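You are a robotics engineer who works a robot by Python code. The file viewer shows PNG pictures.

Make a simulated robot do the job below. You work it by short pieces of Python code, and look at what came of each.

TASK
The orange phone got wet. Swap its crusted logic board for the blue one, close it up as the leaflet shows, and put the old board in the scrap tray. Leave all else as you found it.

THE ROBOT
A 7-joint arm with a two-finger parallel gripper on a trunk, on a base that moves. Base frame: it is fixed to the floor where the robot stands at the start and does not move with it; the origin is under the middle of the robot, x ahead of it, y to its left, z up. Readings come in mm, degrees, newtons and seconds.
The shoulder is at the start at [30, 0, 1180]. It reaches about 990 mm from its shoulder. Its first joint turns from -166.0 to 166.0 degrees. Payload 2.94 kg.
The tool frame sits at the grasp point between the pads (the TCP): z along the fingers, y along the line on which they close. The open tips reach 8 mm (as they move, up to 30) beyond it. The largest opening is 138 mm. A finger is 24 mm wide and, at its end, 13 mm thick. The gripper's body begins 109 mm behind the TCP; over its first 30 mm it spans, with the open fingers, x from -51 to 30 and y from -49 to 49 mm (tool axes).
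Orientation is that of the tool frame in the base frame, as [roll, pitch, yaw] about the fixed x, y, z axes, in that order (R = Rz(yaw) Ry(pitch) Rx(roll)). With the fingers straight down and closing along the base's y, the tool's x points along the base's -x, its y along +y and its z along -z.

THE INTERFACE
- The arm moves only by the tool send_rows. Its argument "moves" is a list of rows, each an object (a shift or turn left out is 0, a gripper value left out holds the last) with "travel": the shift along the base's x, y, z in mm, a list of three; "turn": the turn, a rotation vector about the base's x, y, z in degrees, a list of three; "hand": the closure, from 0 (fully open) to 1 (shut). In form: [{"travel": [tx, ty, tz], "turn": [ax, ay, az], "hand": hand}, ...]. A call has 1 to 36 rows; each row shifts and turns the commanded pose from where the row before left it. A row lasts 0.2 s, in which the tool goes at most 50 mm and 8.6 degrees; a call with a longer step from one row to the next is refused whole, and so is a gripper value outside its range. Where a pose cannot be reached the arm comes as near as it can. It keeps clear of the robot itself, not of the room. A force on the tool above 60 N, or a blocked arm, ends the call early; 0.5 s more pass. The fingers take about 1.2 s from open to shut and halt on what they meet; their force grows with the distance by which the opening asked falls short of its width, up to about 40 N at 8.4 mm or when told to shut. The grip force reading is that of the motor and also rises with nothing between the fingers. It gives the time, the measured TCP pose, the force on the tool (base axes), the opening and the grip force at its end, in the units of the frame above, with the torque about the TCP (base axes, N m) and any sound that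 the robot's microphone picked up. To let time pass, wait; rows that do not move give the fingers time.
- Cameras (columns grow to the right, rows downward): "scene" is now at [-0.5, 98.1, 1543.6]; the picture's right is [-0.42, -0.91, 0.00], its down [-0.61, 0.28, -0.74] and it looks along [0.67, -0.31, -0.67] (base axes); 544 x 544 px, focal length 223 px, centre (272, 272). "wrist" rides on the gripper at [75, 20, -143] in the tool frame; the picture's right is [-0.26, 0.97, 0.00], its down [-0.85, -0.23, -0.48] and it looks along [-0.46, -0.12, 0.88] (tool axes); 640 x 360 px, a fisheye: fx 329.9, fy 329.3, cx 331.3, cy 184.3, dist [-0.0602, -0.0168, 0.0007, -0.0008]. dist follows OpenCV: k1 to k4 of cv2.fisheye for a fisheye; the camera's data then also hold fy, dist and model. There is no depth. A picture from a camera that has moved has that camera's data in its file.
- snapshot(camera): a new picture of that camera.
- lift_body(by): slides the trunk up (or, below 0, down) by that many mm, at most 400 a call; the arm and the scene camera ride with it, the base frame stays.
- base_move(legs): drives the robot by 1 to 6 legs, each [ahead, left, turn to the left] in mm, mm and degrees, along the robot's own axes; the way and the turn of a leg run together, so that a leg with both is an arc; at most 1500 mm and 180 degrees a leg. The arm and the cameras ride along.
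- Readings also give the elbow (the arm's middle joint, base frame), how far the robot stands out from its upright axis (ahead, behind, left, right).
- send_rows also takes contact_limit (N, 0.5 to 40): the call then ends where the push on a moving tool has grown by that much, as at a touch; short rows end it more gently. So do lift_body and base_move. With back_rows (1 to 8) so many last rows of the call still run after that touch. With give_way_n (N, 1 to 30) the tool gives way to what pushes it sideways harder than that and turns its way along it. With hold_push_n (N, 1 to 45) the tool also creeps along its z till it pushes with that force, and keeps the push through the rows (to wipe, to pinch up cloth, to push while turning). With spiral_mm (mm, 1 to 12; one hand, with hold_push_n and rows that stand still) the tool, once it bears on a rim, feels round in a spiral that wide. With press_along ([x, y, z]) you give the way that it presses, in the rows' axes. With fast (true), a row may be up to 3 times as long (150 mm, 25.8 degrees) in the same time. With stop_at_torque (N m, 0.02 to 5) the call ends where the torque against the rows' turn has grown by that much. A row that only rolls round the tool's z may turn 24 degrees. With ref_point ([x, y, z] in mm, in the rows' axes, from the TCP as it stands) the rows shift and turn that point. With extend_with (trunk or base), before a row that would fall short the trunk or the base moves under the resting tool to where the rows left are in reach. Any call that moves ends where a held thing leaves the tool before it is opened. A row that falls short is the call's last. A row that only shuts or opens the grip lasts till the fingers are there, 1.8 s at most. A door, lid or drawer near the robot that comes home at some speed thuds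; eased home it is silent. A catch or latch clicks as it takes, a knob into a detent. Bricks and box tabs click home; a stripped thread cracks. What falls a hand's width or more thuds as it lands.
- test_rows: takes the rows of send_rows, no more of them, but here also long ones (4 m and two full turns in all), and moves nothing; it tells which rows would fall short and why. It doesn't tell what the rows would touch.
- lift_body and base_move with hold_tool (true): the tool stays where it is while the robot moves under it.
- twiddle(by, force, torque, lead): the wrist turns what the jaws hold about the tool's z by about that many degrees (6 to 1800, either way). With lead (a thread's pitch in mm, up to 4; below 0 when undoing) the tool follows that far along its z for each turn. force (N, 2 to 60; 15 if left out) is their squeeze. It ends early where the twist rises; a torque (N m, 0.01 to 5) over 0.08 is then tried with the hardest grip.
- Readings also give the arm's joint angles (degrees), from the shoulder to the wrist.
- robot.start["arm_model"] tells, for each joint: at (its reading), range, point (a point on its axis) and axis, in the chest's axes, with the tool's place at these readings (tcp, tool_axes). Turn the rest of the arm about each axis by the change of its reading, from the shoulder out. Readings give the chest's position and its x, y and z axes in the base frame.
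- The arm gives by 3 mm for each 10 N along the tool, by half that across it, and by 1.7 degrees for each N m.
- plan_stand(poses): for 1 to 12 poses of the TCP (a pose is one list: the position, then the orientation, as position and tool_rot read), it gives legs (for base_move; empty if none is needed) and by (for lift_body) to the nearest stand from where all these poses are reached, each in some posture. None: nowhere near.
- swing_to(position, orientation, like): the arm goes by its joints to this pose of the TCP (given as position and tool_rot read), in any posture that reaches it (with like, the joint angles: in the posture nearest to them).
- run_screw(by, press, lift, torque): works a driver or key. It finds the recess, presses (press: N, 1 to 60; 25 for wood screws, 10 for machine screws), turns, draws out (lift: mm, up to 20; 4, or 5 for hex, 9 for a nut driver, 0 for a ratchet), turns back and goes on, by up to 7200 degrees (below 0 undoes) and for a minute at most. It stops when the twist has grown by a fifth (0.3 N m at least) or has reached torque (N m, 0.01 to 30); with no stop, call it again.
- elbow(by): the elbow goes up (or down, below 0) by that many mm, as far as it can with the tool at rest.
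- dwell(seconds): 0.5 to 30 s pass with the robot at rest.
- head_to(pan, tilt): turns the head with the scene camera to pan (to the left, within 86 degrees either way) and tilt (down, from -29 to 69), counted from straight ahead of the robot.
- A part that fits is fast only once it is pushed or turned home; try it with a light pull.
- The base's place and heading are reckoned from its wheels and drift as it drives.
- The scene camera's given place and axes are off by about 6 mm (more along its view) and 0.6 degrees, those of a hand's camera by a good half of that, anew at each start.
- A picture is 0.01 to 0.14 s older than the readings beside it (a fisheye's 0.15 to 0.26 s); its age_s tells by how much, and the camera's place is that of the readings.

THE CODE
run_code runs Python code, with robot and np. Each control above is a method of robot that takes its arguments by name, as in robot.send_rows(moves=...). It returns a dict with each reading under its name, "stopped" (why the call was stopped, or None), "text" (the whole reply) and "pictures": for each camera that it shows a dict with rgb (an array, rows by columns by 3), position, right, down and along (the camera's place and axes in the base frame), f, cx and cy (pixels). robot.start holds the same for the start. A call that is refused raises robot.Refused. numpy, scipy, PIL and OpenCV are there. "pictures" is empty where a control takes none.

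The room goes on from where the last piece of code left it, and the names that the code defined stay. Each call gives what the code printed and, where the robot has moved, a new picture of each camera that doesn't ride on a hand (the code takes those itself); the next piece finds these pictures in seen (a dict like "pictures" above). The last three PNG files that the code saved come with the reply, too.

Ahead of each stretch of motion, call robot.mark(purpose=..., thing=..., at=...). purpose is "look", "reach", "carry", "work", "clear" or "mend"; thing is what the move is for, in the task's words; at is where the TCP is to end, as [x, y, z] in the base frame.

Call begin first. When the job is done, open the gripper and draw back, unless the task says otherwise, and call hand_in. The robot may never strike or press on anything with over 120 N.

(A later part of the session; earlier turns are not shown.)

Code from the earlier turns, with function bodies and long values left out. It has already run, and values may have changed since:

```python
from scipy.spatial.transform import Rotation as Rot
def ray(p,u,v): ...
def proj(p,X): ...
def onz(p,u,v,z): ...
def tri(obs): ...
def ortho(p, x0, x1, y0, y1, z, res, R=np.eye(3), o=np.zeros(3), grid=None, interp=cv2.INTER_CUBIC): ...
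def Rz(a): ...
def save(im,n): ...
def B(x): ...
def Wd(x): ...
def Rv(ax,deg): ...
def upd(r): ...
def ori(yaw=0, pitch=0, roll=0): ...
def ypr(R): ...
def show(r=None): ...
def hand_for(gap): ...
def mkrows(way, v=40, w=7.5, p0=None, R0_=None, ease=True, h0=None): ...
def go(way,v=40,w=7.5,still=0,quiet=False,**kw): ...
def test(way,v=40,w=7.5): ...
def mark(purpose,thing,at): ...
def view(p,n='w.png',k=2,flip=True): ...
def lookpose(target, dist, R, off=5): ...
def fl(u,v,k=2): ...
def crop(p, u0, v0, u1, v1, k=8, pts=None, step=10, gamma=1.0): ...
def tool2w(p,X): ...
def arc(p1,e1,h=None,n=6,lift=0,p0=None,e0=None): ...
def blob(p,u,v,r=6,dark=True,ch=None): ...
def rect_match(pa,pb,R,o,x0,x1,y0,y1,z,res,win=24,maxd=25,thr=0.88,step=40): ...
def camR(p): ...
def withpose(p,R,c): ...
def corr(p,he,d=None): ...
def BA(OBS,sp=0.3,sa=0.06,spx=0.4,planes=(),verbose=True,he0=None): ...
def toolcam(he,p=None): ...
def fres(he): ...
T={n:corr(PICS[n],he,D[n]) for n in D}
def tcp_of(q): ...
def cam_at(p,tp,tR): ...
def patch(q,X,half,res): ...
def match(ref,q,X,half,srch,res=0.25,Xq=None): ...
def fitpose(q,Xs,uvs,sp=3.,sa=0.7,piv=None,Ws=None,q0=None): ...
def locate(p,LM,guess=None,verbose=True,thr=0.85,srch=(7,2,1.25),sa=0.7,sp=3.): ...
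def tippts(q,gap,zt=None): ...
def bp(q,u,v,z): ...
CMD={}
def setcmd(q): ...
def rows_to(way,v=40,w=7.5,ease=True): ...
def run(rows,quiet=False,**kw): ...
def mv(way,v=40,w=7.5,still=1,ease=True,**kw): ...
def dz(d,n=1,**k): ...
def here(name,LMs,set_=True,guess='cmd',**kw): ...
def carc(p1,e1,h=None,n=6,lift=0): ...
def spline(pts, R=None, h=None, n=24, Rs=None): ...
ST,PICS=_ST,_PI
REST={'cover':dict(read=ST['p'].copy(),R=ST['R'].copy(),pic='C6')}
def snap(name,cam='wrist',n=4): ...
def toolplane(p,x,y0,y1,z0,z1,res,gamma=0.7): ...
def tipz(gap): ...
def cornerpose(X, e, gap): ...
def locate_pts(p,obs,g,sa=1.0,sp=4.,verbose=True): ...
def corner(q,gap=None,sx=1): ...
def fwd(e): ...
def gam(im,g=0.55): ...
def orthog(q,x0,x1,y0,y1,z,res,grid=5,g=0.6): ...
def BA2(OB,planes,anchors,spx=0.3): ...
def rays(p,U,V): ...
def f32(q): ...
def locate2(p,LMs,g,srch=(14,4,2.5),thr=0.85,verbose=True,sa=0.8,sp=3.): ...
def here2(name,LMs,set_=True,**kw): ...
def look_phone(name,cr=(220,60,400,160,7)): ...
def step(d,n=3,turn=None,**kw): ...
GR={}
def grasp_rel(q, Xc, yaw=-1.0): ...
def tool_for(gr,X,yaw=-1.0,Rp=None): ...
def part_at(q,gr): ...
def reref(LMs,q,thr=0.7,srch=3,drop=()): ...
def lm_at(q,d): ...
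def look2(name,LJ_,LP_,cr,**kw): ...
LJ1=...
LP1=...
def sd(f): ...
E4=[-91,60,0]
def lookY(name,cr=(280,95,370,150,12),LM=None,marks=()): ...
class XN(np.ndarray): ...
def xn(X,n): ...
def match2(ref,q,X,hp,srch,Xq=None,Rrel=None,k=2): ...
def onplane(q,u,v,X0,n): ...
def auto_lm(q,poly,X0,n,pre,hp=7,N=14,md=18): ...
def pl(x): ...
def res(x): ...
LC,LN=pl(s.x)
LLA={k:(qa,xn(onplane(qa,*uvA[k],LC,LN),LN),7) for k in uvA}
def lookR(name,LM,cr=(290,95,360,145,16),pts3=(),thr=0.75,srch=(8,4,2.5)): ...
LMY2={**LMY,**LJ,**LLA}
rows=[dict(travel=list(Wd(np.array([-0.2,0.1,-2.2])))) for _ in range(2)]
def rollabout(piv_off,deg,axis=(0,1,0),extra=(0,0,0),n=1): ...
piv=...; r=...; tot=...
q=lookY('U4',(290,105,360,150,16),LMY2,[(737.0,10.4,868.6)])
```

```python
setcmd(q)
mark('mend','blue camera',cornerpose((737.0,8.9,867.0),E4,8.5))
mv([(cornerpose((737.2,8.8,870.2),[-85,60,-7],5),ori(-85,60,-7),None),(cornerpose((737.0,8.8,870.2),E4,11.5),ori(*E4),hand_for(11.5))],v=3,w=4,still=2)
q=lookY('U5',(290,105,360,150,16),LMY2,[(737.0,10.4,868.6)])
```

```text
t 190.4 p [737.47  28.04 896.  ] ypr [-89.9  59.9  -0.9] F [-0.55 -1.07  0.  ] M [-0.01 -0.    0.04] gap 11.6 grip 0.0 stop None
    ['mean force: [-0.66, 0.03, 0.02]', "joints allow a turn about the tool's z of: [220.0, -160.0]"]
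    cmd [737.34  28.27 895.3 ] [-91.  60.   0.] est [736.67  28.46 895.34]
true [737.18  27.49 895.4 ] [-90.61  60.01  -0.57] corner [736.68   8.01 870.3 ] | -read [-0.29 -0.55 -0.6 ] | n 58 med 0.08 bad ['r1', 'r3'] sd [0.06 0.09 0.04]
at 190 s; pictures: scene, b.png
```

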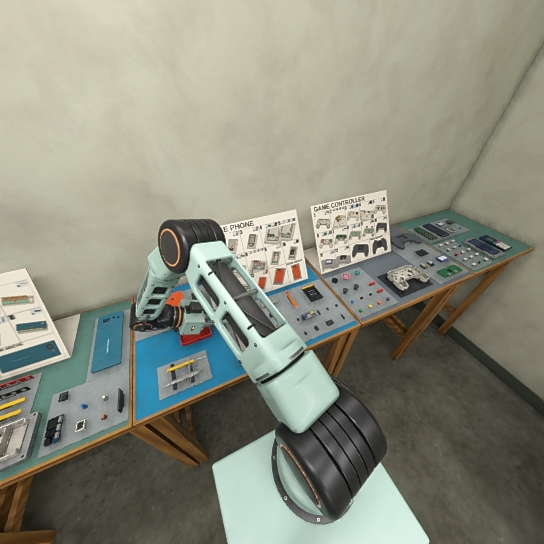

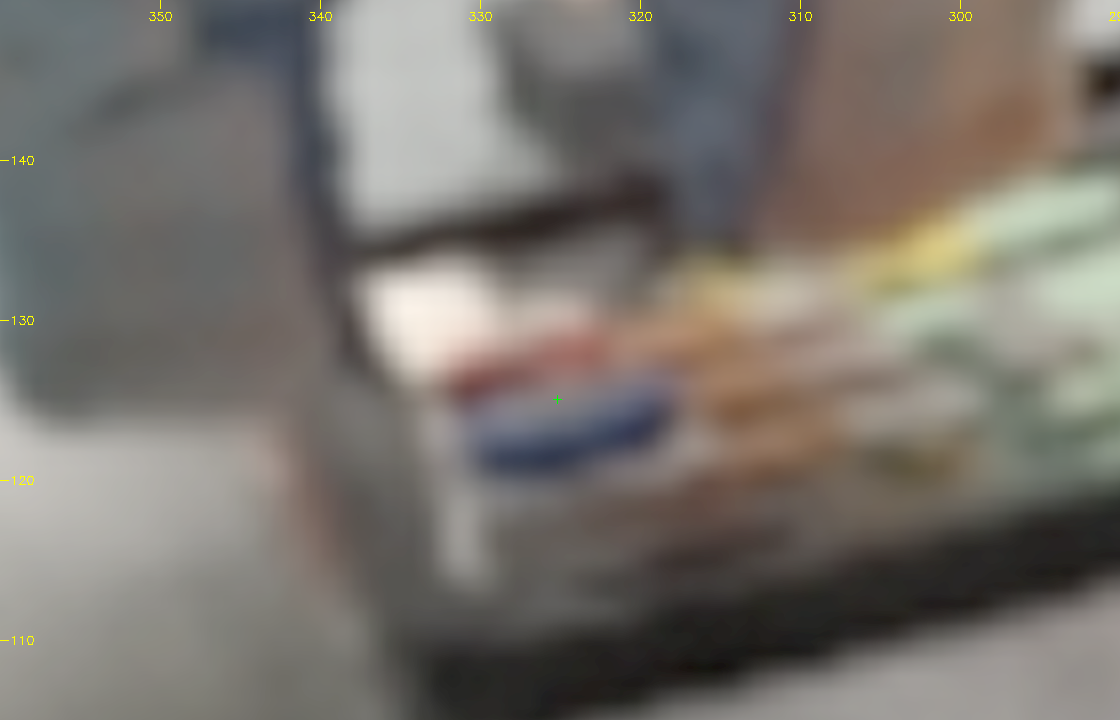

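```python
setcmd(q)
mark('work','blue camera',cornerpose((737.0,8.9,866.8),E4,8.5))
r=run([dict(travel=list(Wd(np.array([0.1,0.3,-0.8])))) for _ in range(2)]+dz(-3.6,6),contact_limit=3,quiet=True); print(r['stopped'],ST['f'])
run([dict(travel=[0,0,-1.1]),dict(travel=[0,0,-1.1]),{'hand':hand_for(3.0)}],quiet=True)
f,h,r=step([0,0,0],1)
q=lookY('U6',(290,105,360,150,16),LMY2,[(736.8,10.4,868.6)])
```

```text
stopped in row 8: the force on the tool changed by as much as was asked; the commanded pose now lies on the row's line, as far along as the tool got [ 0.1  -0.39  1.6 ]
cmd [738.12  28.25 889.4 ] F [ 0.01 -0.04  5.05] M [-0.12  0.03  0.  ] gap 7.6 grip 32.3 [] 
true [737.82  28.56 891.61] [-91.31  60.42   0.17] corner [737.46   9.2  866.82] | -read [ 0.33  0.21 -1.59] | n 55 med 0.09 bad [] sd [0.06 0.11 0.04]
at 194 s; pictures: scene, b.png
```

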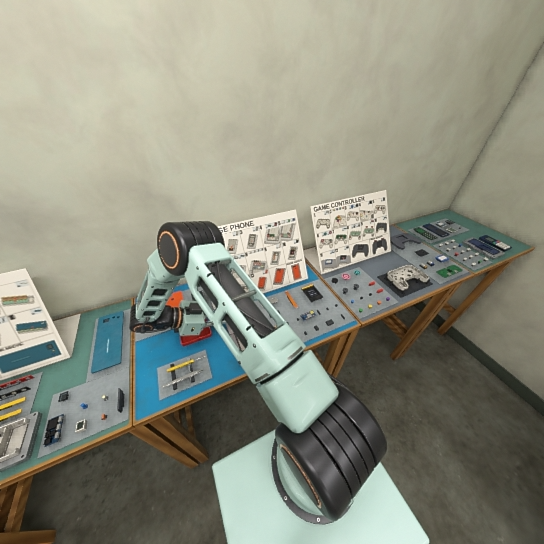

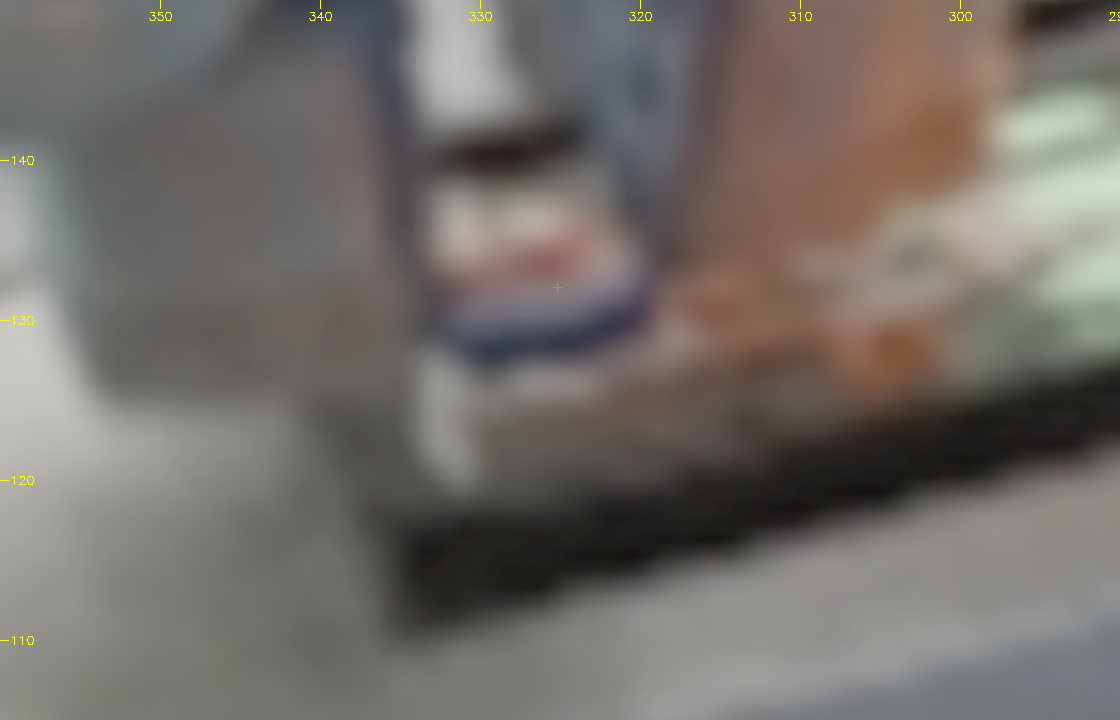

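```python
f,h,r=step([2.8,0,1.6],3)
for i in range(6):
    f,h,r=step([0.6 if f[0]>-5 else 0,0,1.0],1)
    if h or r['stopped'] or r['finger_gap']<6.5 or f[2]<-6: break
q=lookY('U7',(290,105,360,150,16),LMY2,[(737.3,10.4,868.6),(746.3,35,867.3)])
```

```text
cmd [740.92  28.25 891.  ] F [-3.93  0.03  3.02] M [-0.08  0.06 -0.05] gap 7.6 grip 32.6 [] 
cmd [741.52  28.25 892.  ] F [-4.13 -0.2   1.02] M [ 0.01  0.12 -0.04] gap 7.6 grip 33.2 [] 
cmd [742.12  28.25 893.  ] F [-4.86  0.5  -0.96] M [ 0.01  0.09 -0.06] gap 7.6 grip 32.1 ['heard: pop'] 
true [738.63  28.36 891.93] [-90.71  60.11  -0.83] corner [737.97   9.14 867.03] | -read [-1.03  1.61 -1.57] | n 55 med 0.1 bad ['r1', 'r3'] sd [0.06 0.1  0.05]
at 197 s; pictures: scene, b.png
```

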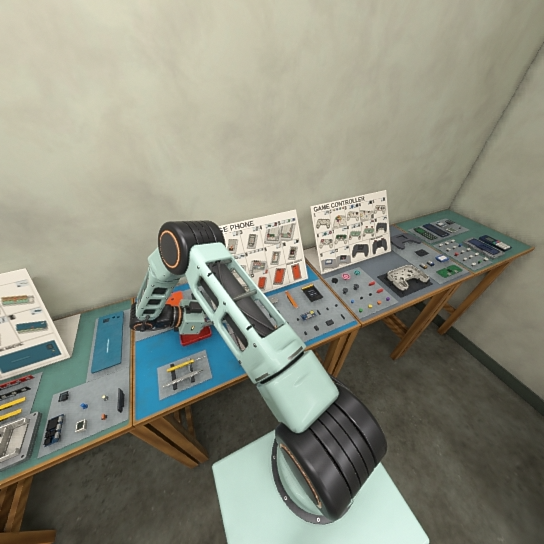

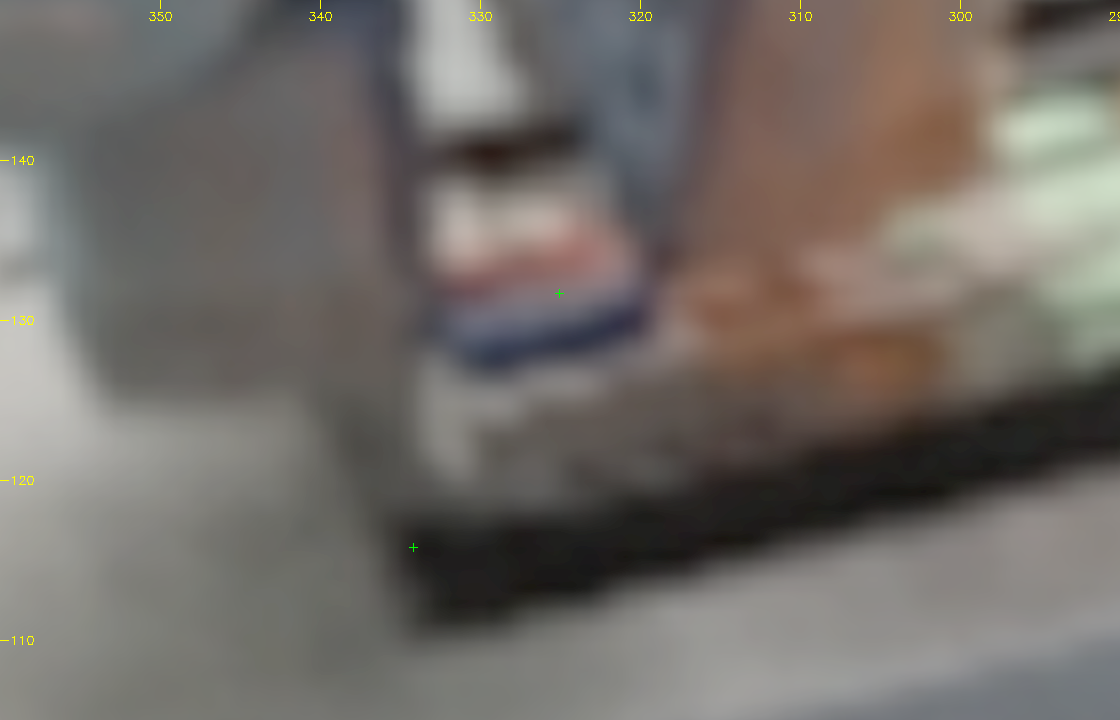

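```python
GR['blue']=dict(pick_p=T['U6']['true_p'].copy(),pick_R=T['U6']['true_R'].copy(),pic='U6',gap=7.6,home=True)
mark('carry','blue camera',cornerpose((652.5,-153.3,863.5),E4,7.6))
f,h,r=step([-3.4,0,0.3],2)
f,h,r=step([0,0,3],3)
if abs(f[2])<1.5 and r['finger_gap']>7: run(dz(9,2)+[{},{}],quiet=True)
q=lookY('U8',(280,95,370,150,13),LMY2,[(737.3,10.4,868.6),(746.1,35,867.3)])
print(ST['r']['finger_gap'],ST['r']['gripper_force'])
```

```text
cmd [738.72  28.25 893.3 ] F [ 0.31 -0.2   0.4 ] M [0.   0.   0.01] gap 7.6 grip 32.6 [] 
cmd [738.72  28.25 896.3 ] F [-0.09 -0.06 -0.08] M [0.02 0.01 0.  ] gap 7.6 grip 32.8 [] 
true [738.79  28.64 904.49] [-91.22  60.12   0.1 ] corner [738.43   9.41 879.59] | -read [0.84 0.06 0.59] | n 58 med 0.09 bad [] sd [0.06 0.08 0.04]
7.6 32.3
at 200 s; pictures: scene, b.png
```

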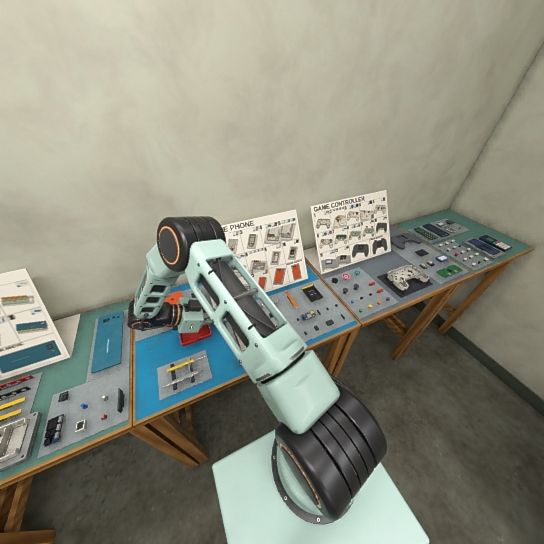

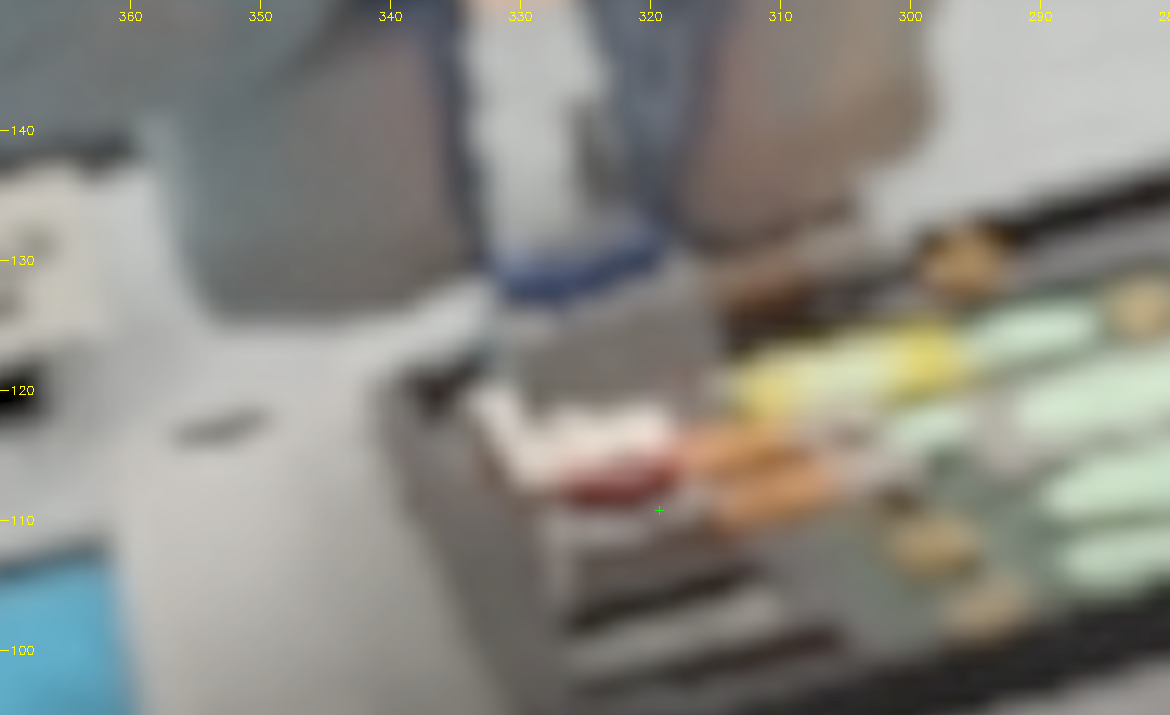

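```python
setcmd(q)
tgt=cornerpose((652.5,-153.3,867.5),E4,7.6)
mv(spline([CMD['p']+[-15,-35,8],tgt+[6,25,24],tgt],R=E4),v=42,still=3)
qy=T['Y13']
LLR=auto_lm(qy,[(20,180),(130,200),(310,470),(30,630)],LC,LN,'lr',N=18)
LM_R={**LLR,**LLA,**{k+'j':v for k,v in LJ1.items() if k not in('r1','r2')},**{k:LP1[k] for k in ['ear','vib','sim','pinR','jack','b1','b2']}}
q=lookR('U9',LM_R,pts3=[(652+a*3.5,-152+b*4,858.8) for a in(1,-1) for b in(1,-1)],srch=(10,4,2.5))
view(PICS['U9'],'a.png')
```

```text
t 201.7 p [ 653.97 -135.16  893.8 ] ypr [-90.5  60.1  -0.2] F [ 0.17  0.15 -0.4 ] M [ 0.02 -0.    0.01] gap 7.6 grip 32.0 stop None
    ['mean force: [-0.47, -0.59, -0.35]', "joints allow a turn about the tool's z of: [180.0, -160.0]"]
    cmd [ 652.83 -134.12  892.43] [-91.  60.  -0.] est [ 654.81 -135.1   894.39]
true [ 651.93 -132.95  893.03] [-90.77  60.35  -0.3 ] corner [ 651.51 -152.28  868.21] | -read [-2.04  2.22 -0.77] | n 28 med 0.15 bad ['gFRj'] sd [0.09 0.13 0.09]
at 202 s; pictures: scene, b.png, a.png
```

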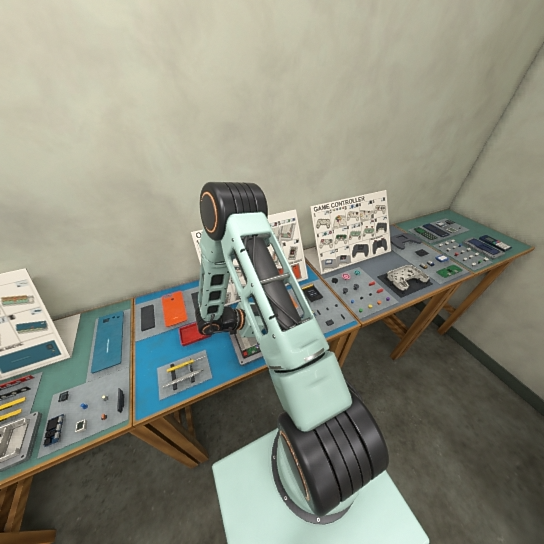

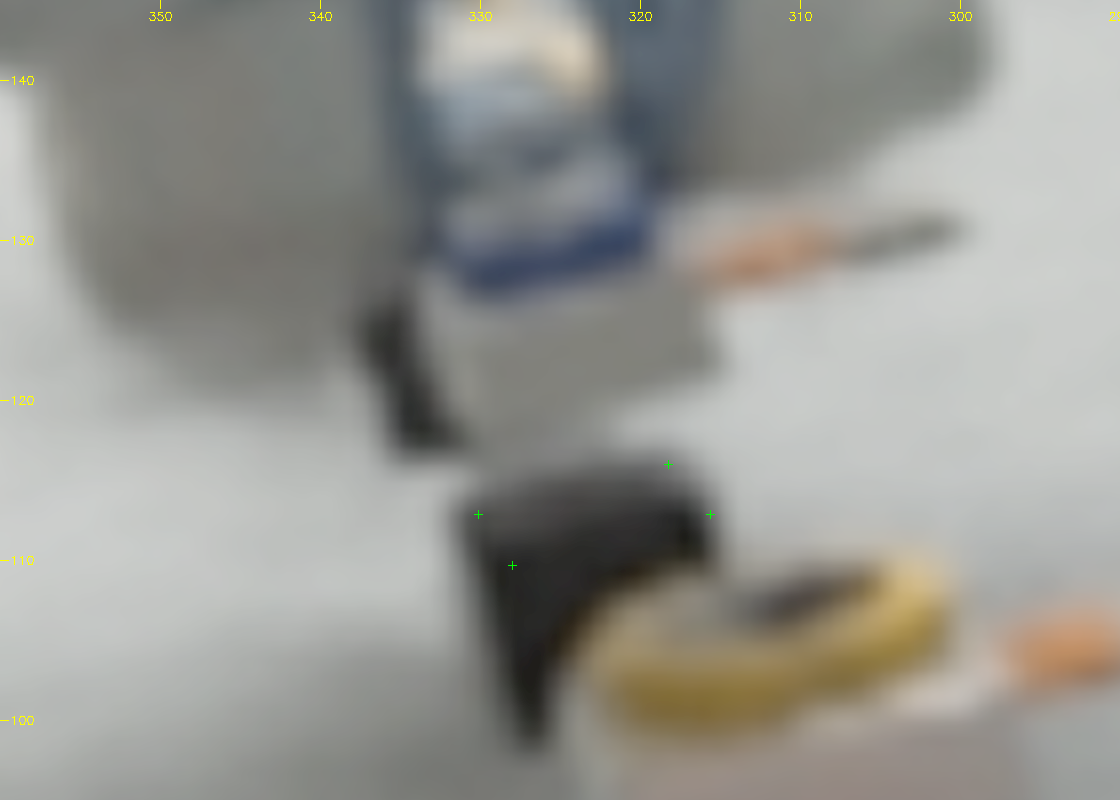

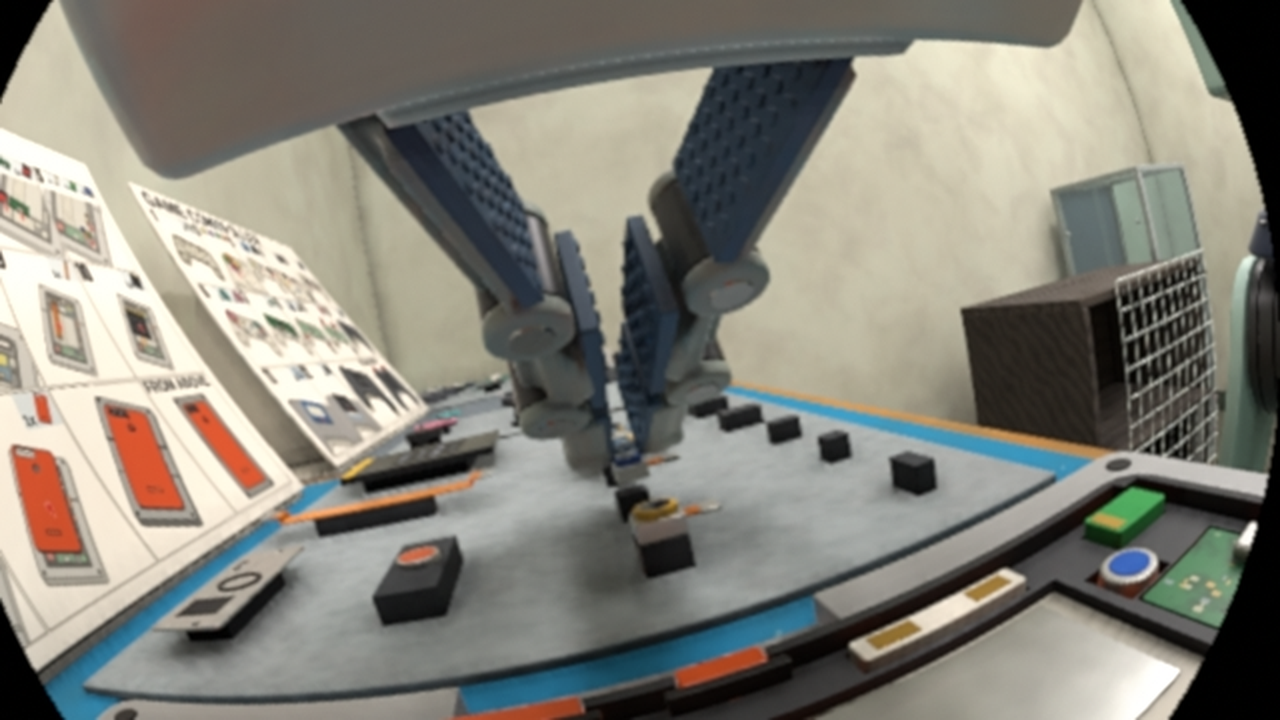

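```python
setcmd(q)
run([dict(travel=list(Wd(np.array([0.45,-0.3,-1.3])))) for _ in range(2)],quiet=True)
r=run(dz(-4.2,7),contact_limit=1.5,quiet=True); print(r['stopped'],ST['f'])
f,h,r=step([0,0,-0.2],1)
q=lookR('U10',LM_R,pts3=[(652+a*3.5,-152+b*4,858.8) for a in(1,-1) for b in(1,-1)],srch=(10,4,2.5))
```

```text
stopped in row 4: the force on the tool changed by as much as was asked; the commanded pose now lies on the row's line, as far along as the tool got [-0.68 -0.18  0.9 ]
cmd [ 651.72 -133.72  890.13] F [ 0.79 -0.2   1.88] M [-0.07  0.    0.03] gap 7.6 grip 32.3 [] 
true [ 653.36 -133.8   889.48] [-90.83  60.36  -0.27] corner [ 652.94 -153.14  864.67] | -read [ 0.06  1.95 -1.62] | n 29 med 0.15 bad ['la21', 'r3j', 'jack'] sd [0.18 0.17 0.1 ]
at 205 s; pictures: scene, b.png
```

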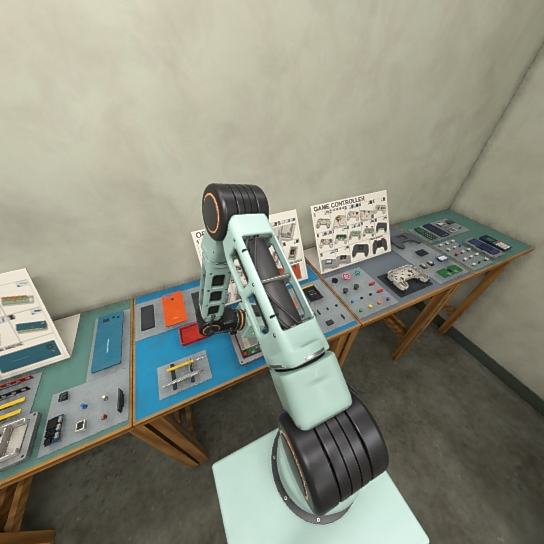

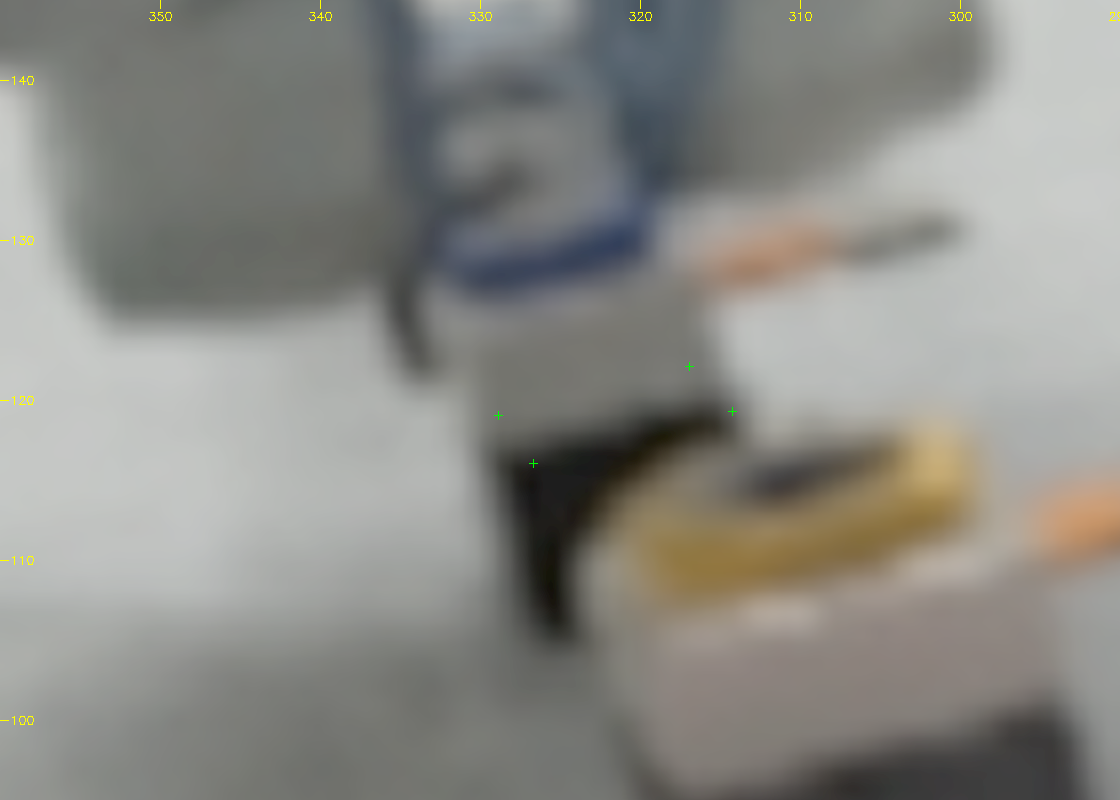

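```python
setcmd(q)
REST['blue']=dict(read=ST['p'].copy(),R=ST['R'].copy(),true=q['true_p'].copy(),trueR=q['true_R'].copy(),pic='U10')
mark('clear','blue camera',CMD['p']+[0,0,8])
run([{'hand':hand_for(12.5)}]+dz(8,2)+[{},{}],quiet=True)
q=lookR('U11',LM_R,cr=(285,85,355,135,16),pts3=[(652+a*3.5,-152+b*4,858.8) for a in(1,-1) for b in(1,-1)])
```

```text
true [ 652.72 -133.34  896.46] [-90.42  59.75  -0.72] corner [ 652.2  -152.73  871.26] | -read [-1.04  2.19 -1.54] | n 31 med 0.25 bad ['r3j'] sd [0.07 0.12 0.08]
at 206 s; pictures: scene, b.png
```

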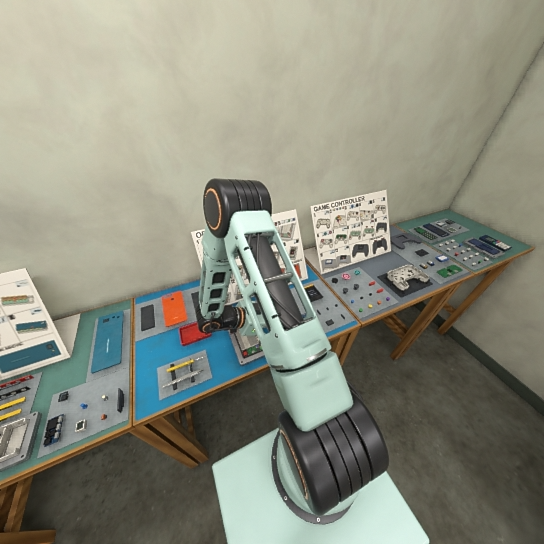

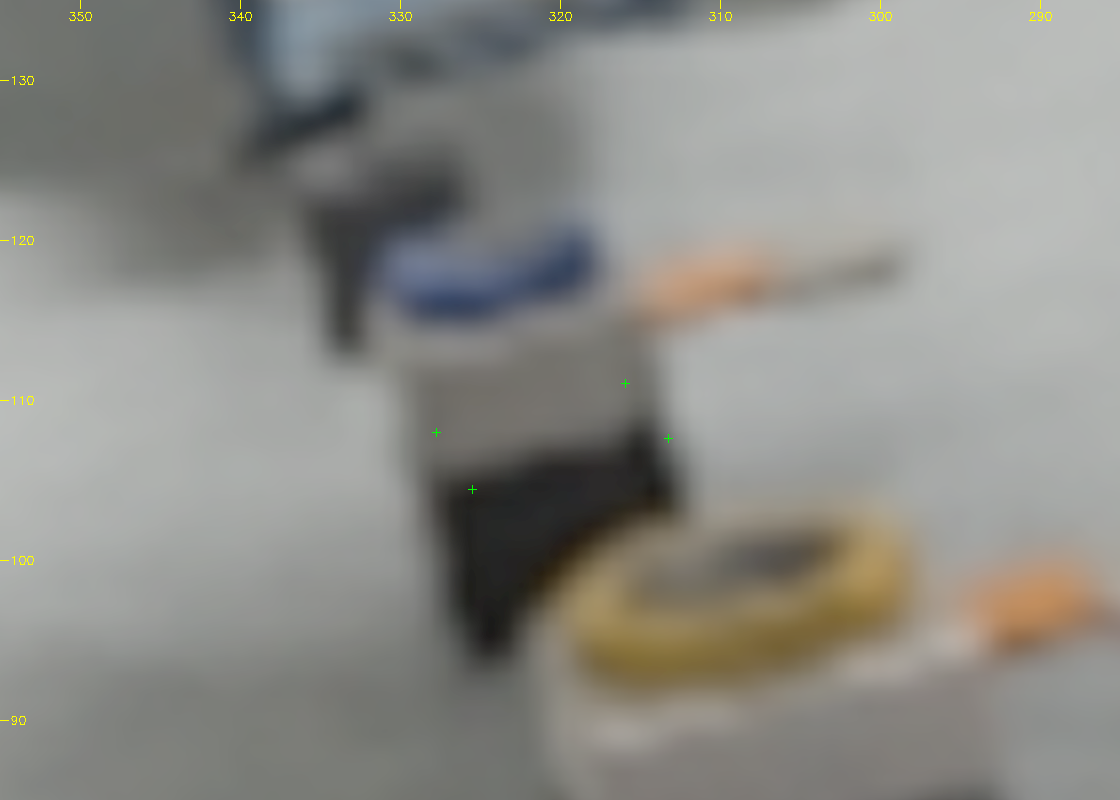

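```python
setcmd(q)
tgt=cornerpose((737.2,-1.5,871.5),E4,10.3)
mark('reach','red camera',cornerpose((737.2,-1.5,866.8),E4,6.8))
mv(spline([CMD['p']+[6,20,20],tgt+[-10,-30,17],tgt+[0,1.0,0]],R=E4,h=hand_for(9.4)),v=42,still=3)
q=lookY('R1',(290,100,360,145,16),LMY2,[(737.2,0.0,868.6),(746.3,35,867.3)])
```

```text
t 208.0 p [738.22  18.73 896.8 ] ypr [-91.1  59.7   0.6] F [ 1.   -0.26  0.1 ] M [0.   0.03 0.  ] gap 10.0 grip 0.1 stop None
    ['mean force: [-0.15, 0.49, -0.14]', "joints allow a turn about the tool's z of: [220.0, -160.0]"]
    cmd [737.54  18.89 896.55] [-91.  60.   0.] est [737.18  20.92 895.26]
true [736.94  18.61 896.85] [-91.75  59.87   0.62] corner [736.67  -0.7  871.77] | -read [-1.28 -0.12  0.05] | n 58 med 0.08 bad [] sd [0.05 0.08 0.04]
at 208 s; pictures: scene, b.png
```

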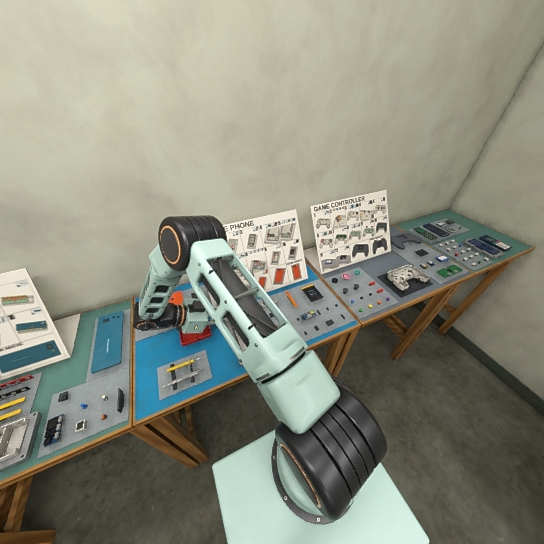

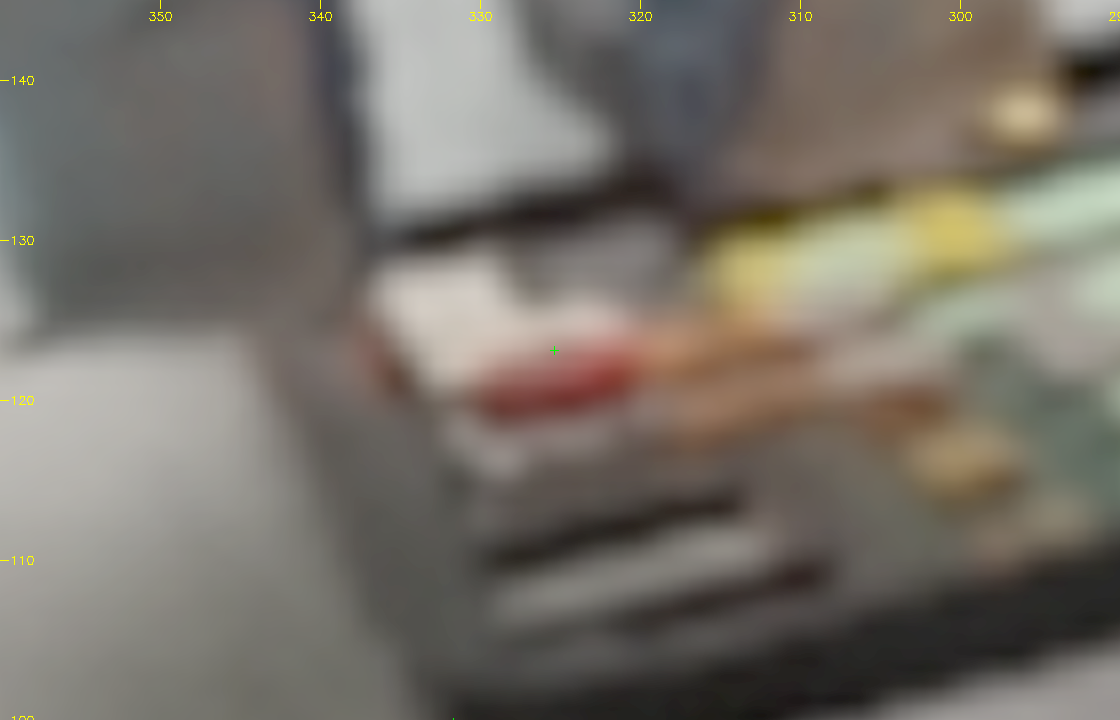

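```python
setcmd(q)
run([dict(travel=list(Wd(np.array([0.2,-0.7,-1.4])))) for _ in range(2)],quiet=True)
r=run(dz(-4.2,7),contact_limit=3,quiet=True); print(r['stopped'],ST['f'])
f,h,r=step([0,0,-1.2],1)
q=lookY('R2',(290,105,360,150,16),LMY2,[(737.0,0.0,868.6)])
```

```text
stopped in row 7: the force on the tool changed by as much as was asked; the commanded pose now lies on the row's line, as far along as the tool got [0.51 0.03 2.6 ]
cmd [736.83  17.04 891.25] F [-0.27  0.7   2.27] M [-0.03 -0.04  0.03] gap 10.0 grip 0.0 [] 
true [739.11  16.3  892.  ] [-91.87  59.83   0.85] corner [738.92  -2.99 866.9 ] | -read [ 0.12  0.16 -0.6 ] | n 55 med 0.09 bad ['r1', 'r3'] sd [0.05 0.09 0.04]
at 211 s; pictures: scene, b.png
```

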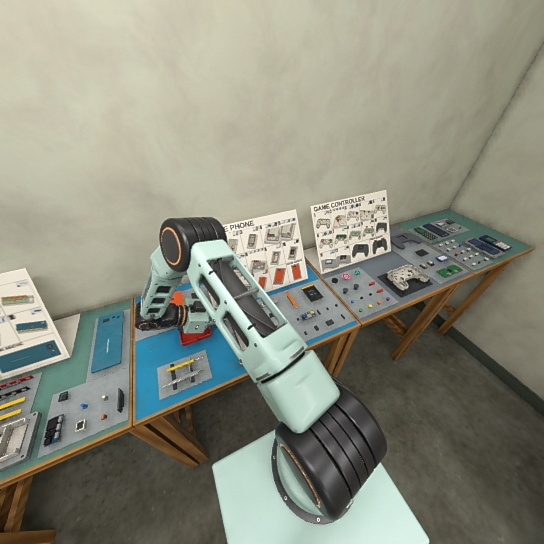

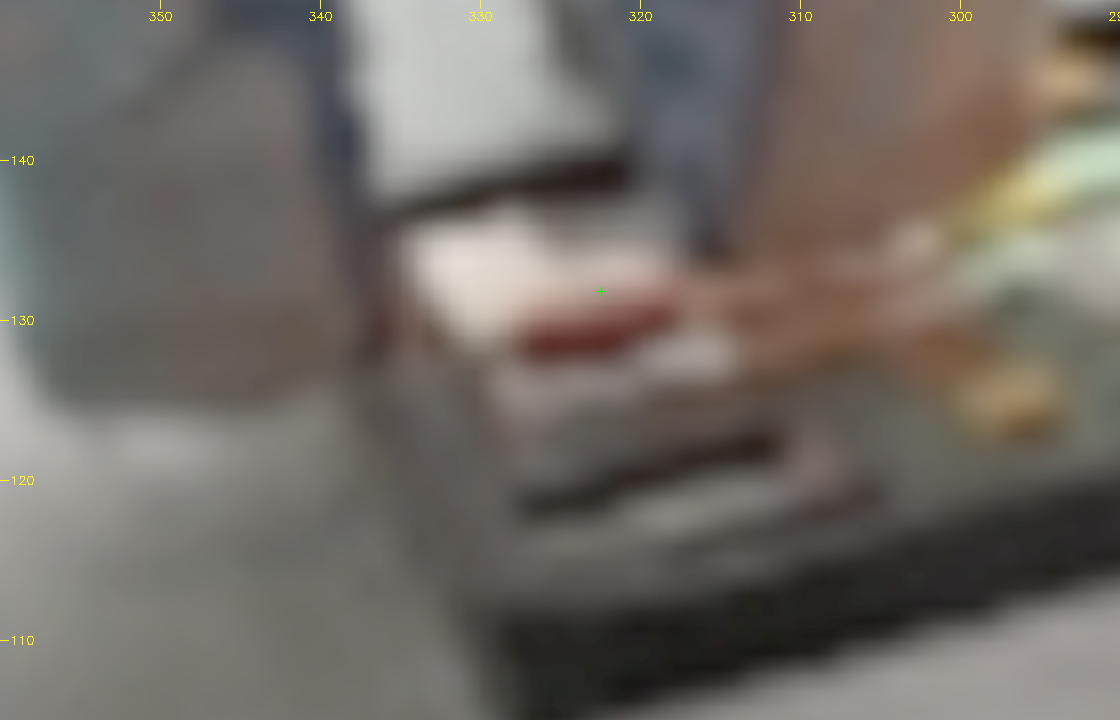

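```python
run([dict(travel=list(Wd(np.array([-0.7,0.6,0.6])))),dict(travel=list(Wd(np.array([-0.7,0.6,0.])))),dict(travel=[0,0,-1.0]),{},{}],quiet=True)
q=lookY('R3',(290,105,360,150,16),LMY2,[(737.0,0.0,868.6)]); print(ST['f'])
```

```text
true [737.37  17.02 891.95] [-91.94  59.88   0.94] corner [737.2   -2.29 866.87] | -read [ 0.26  1.16 -0.45] | n 55 med 0.08 bad ['r1', 'r3'] sd [0.05 0.09 0.04]
[1.02 0.06 2.4 ]
at 212 s; pictures: scene, b.png
```

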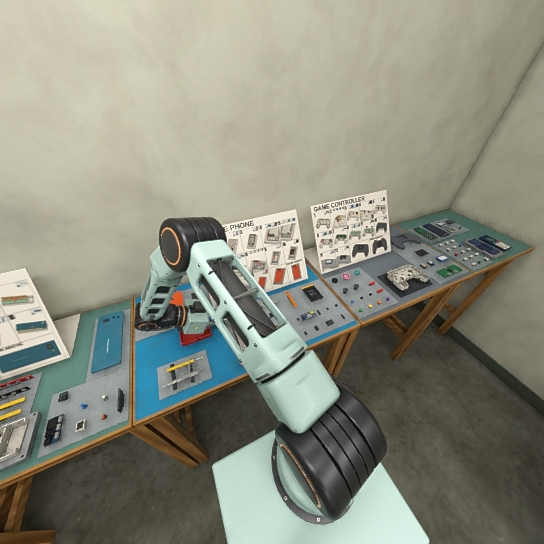

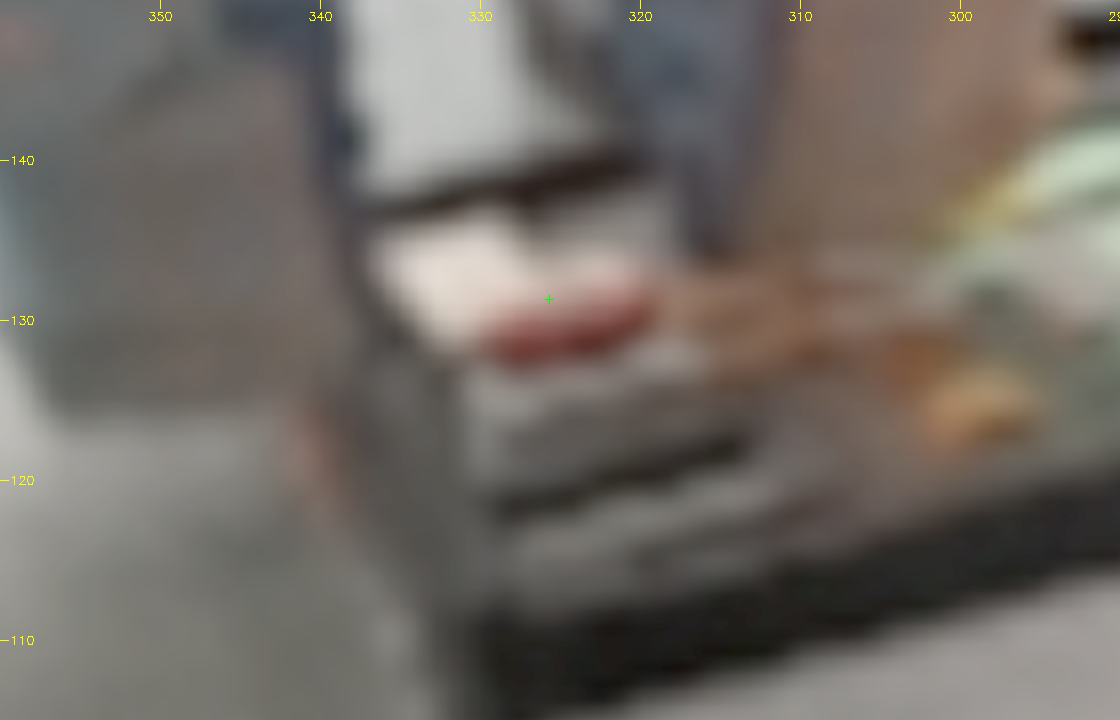

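```python
mark('work','red camera',cornerpose((737.2,-1.4,868),E4,6))
run([dict(travel=list(Wd(np.array([0,1.0,0.])))),dict(travel=[0,0,-1.2]),{'hand':hand_for(1.5)}],quiet=True)
f,h,r=step([0,0,0],1)
q=lookY('R4',(290,105,360,150,16),LMY2,[(737.0,0.0,868.6)])
if r['finger_gap']>4.3:
    f,h,r=step([2.8+0.5*f[0],0,1.6],3)
    for i in range(6):
        if h or r['stopped'] or r['finger_gap']<4 or f[2]<-6: break
        f,h,r=step([0.6 if f[0]>-4.5 else 0,0,1.0],1)
    q=lookY('R5',(290,105,360,150,16),LMY2,[(737.3,0.0,868.6),(746.3,35,867.3)])
```

```text
cmd [735.43  19.24 889.65] F [ 0.2  -1.44  4.15] M [-0.06 -0.02 -0.01] gap 6.2 grip 39.0 [] 
true [737.36  17.57 891.36] [-92.33  60.22   1.33] corner [737.25  -1.6  866.58] | -read [-0.53 -0.46 -0.44] | n 55 med 0.1 bad ['r1', 'r3'] sd [0.06 0.1  0.04]
cmd [738.33  19.24 891.25] F [-4.84 -1.84  3.95] M [-0.09  0.05 -0.07] gap 6.2 grip 39.2 [] 
cmd [738.33  19.24 892.25] F [-4.81 -1.96  1.15] M [-0.07  0.14 -0.06] gap 6.2 grip 38.7 [] 
cmd [738.33  19.24 893.25] F [-2.48 -0.82 -0.13] M [ 0.02 -0.   -0.07] gap 6.2 grip 38.8 ['heard: pop'] 
true [739.03  17.88 892.92] [-91.7   59.96   0.46] corner [738.69  -1.17 868.04] | -read [-1.97  0.7  -1.48] | n 55 med 0.1 bad ['r1', 'r3'] sd [0.05 0.09 0.04]
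at 217 s; pictures: scene, b.png
```

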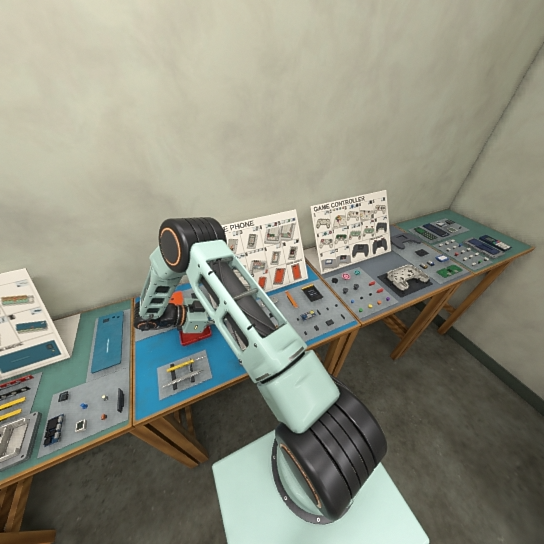

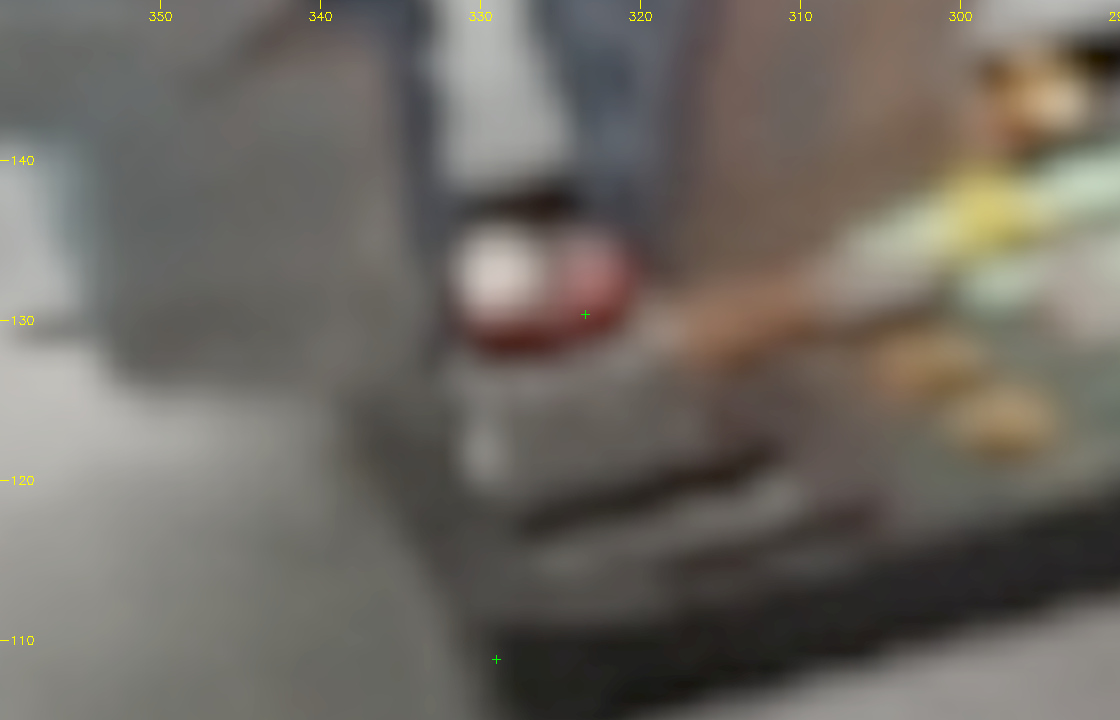

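```python
GR['red']=dict(pick_p=T['R4']['true_p'].copy(),pick_R=T['R4']['true_R'].copy(),pic='R4',gap=6.2,home=True)
mark('carry','red camera',cornerpose((590.3,-191.3,864.5),E4,6.2))
f,h,r=step([-1.5,0,0.6],1)
f,h,r=step([0,0,3],2)
if abs(f[2])<1.5 and r['finger_gap']>5: run(dz(9,2)+[{},{}],quiet=True)
q=lookY('R6',(290,95,360,145,16),LMY2,[(737.3,-10.4,867.1),(746.1,35,867.3)])
print(ST['r']['finger_gap'],ST['r']['gripper_force'])
```

```text
cmd [736.83  19.24 893.85] F [-0.01 -0.01 -0.26] M [-0.03  0.    0.  ] gap 6.2 grip 38.9 [] 
cmd [736.83  19.24 896.85] F [ 0.13 -0.03  0.02] M [-0.    0.01 -0.01] gap 6.2 grip 38.8 [] 
true [738.54  18.47 905.84] [-92.15  59.88   1.23] corner [738.45  -0.55 880.94] | -read [ 0.39 -0.55 -0.86] | n 59 med 0.08 bad ['tr'] sd [0.05 0.09 0.04]
6.2 39.1
at 219 s; pictures: scene, b.png
```

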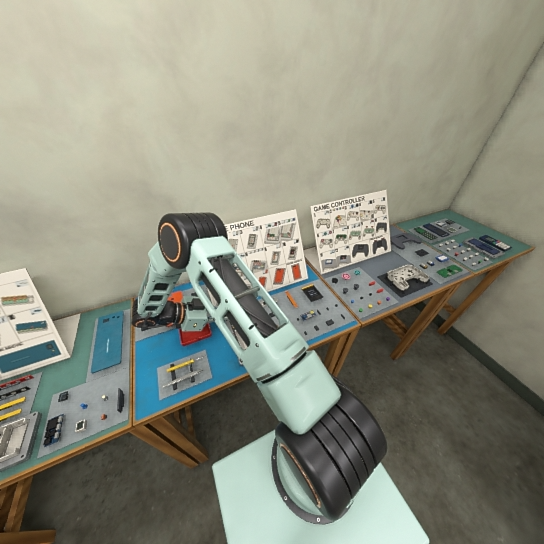

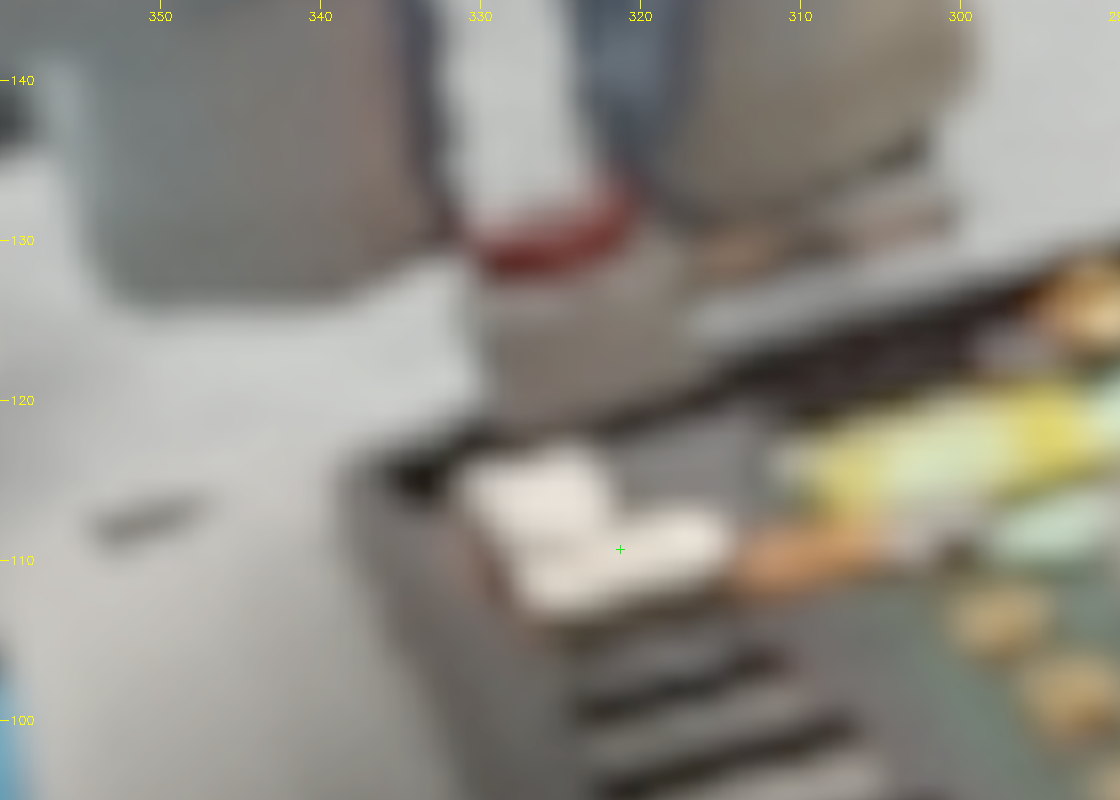

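```python
setcmd(q)
tgt=cornerpose((590.5,-237.3,868.0),E4,6.2)
way=spline([CMD['p']+[-25,-45,10],tgt+[0,10,32],tgt+[0,0,8]],R=E4)+[(tgt,ori(*E4),None)]
rows=rows_to(way,v=45)
tr=robot.test_rows(moves=rows); print(tr['text'][:400])
```

```text
every row is in reach
at 219 s; pictures: scene
```

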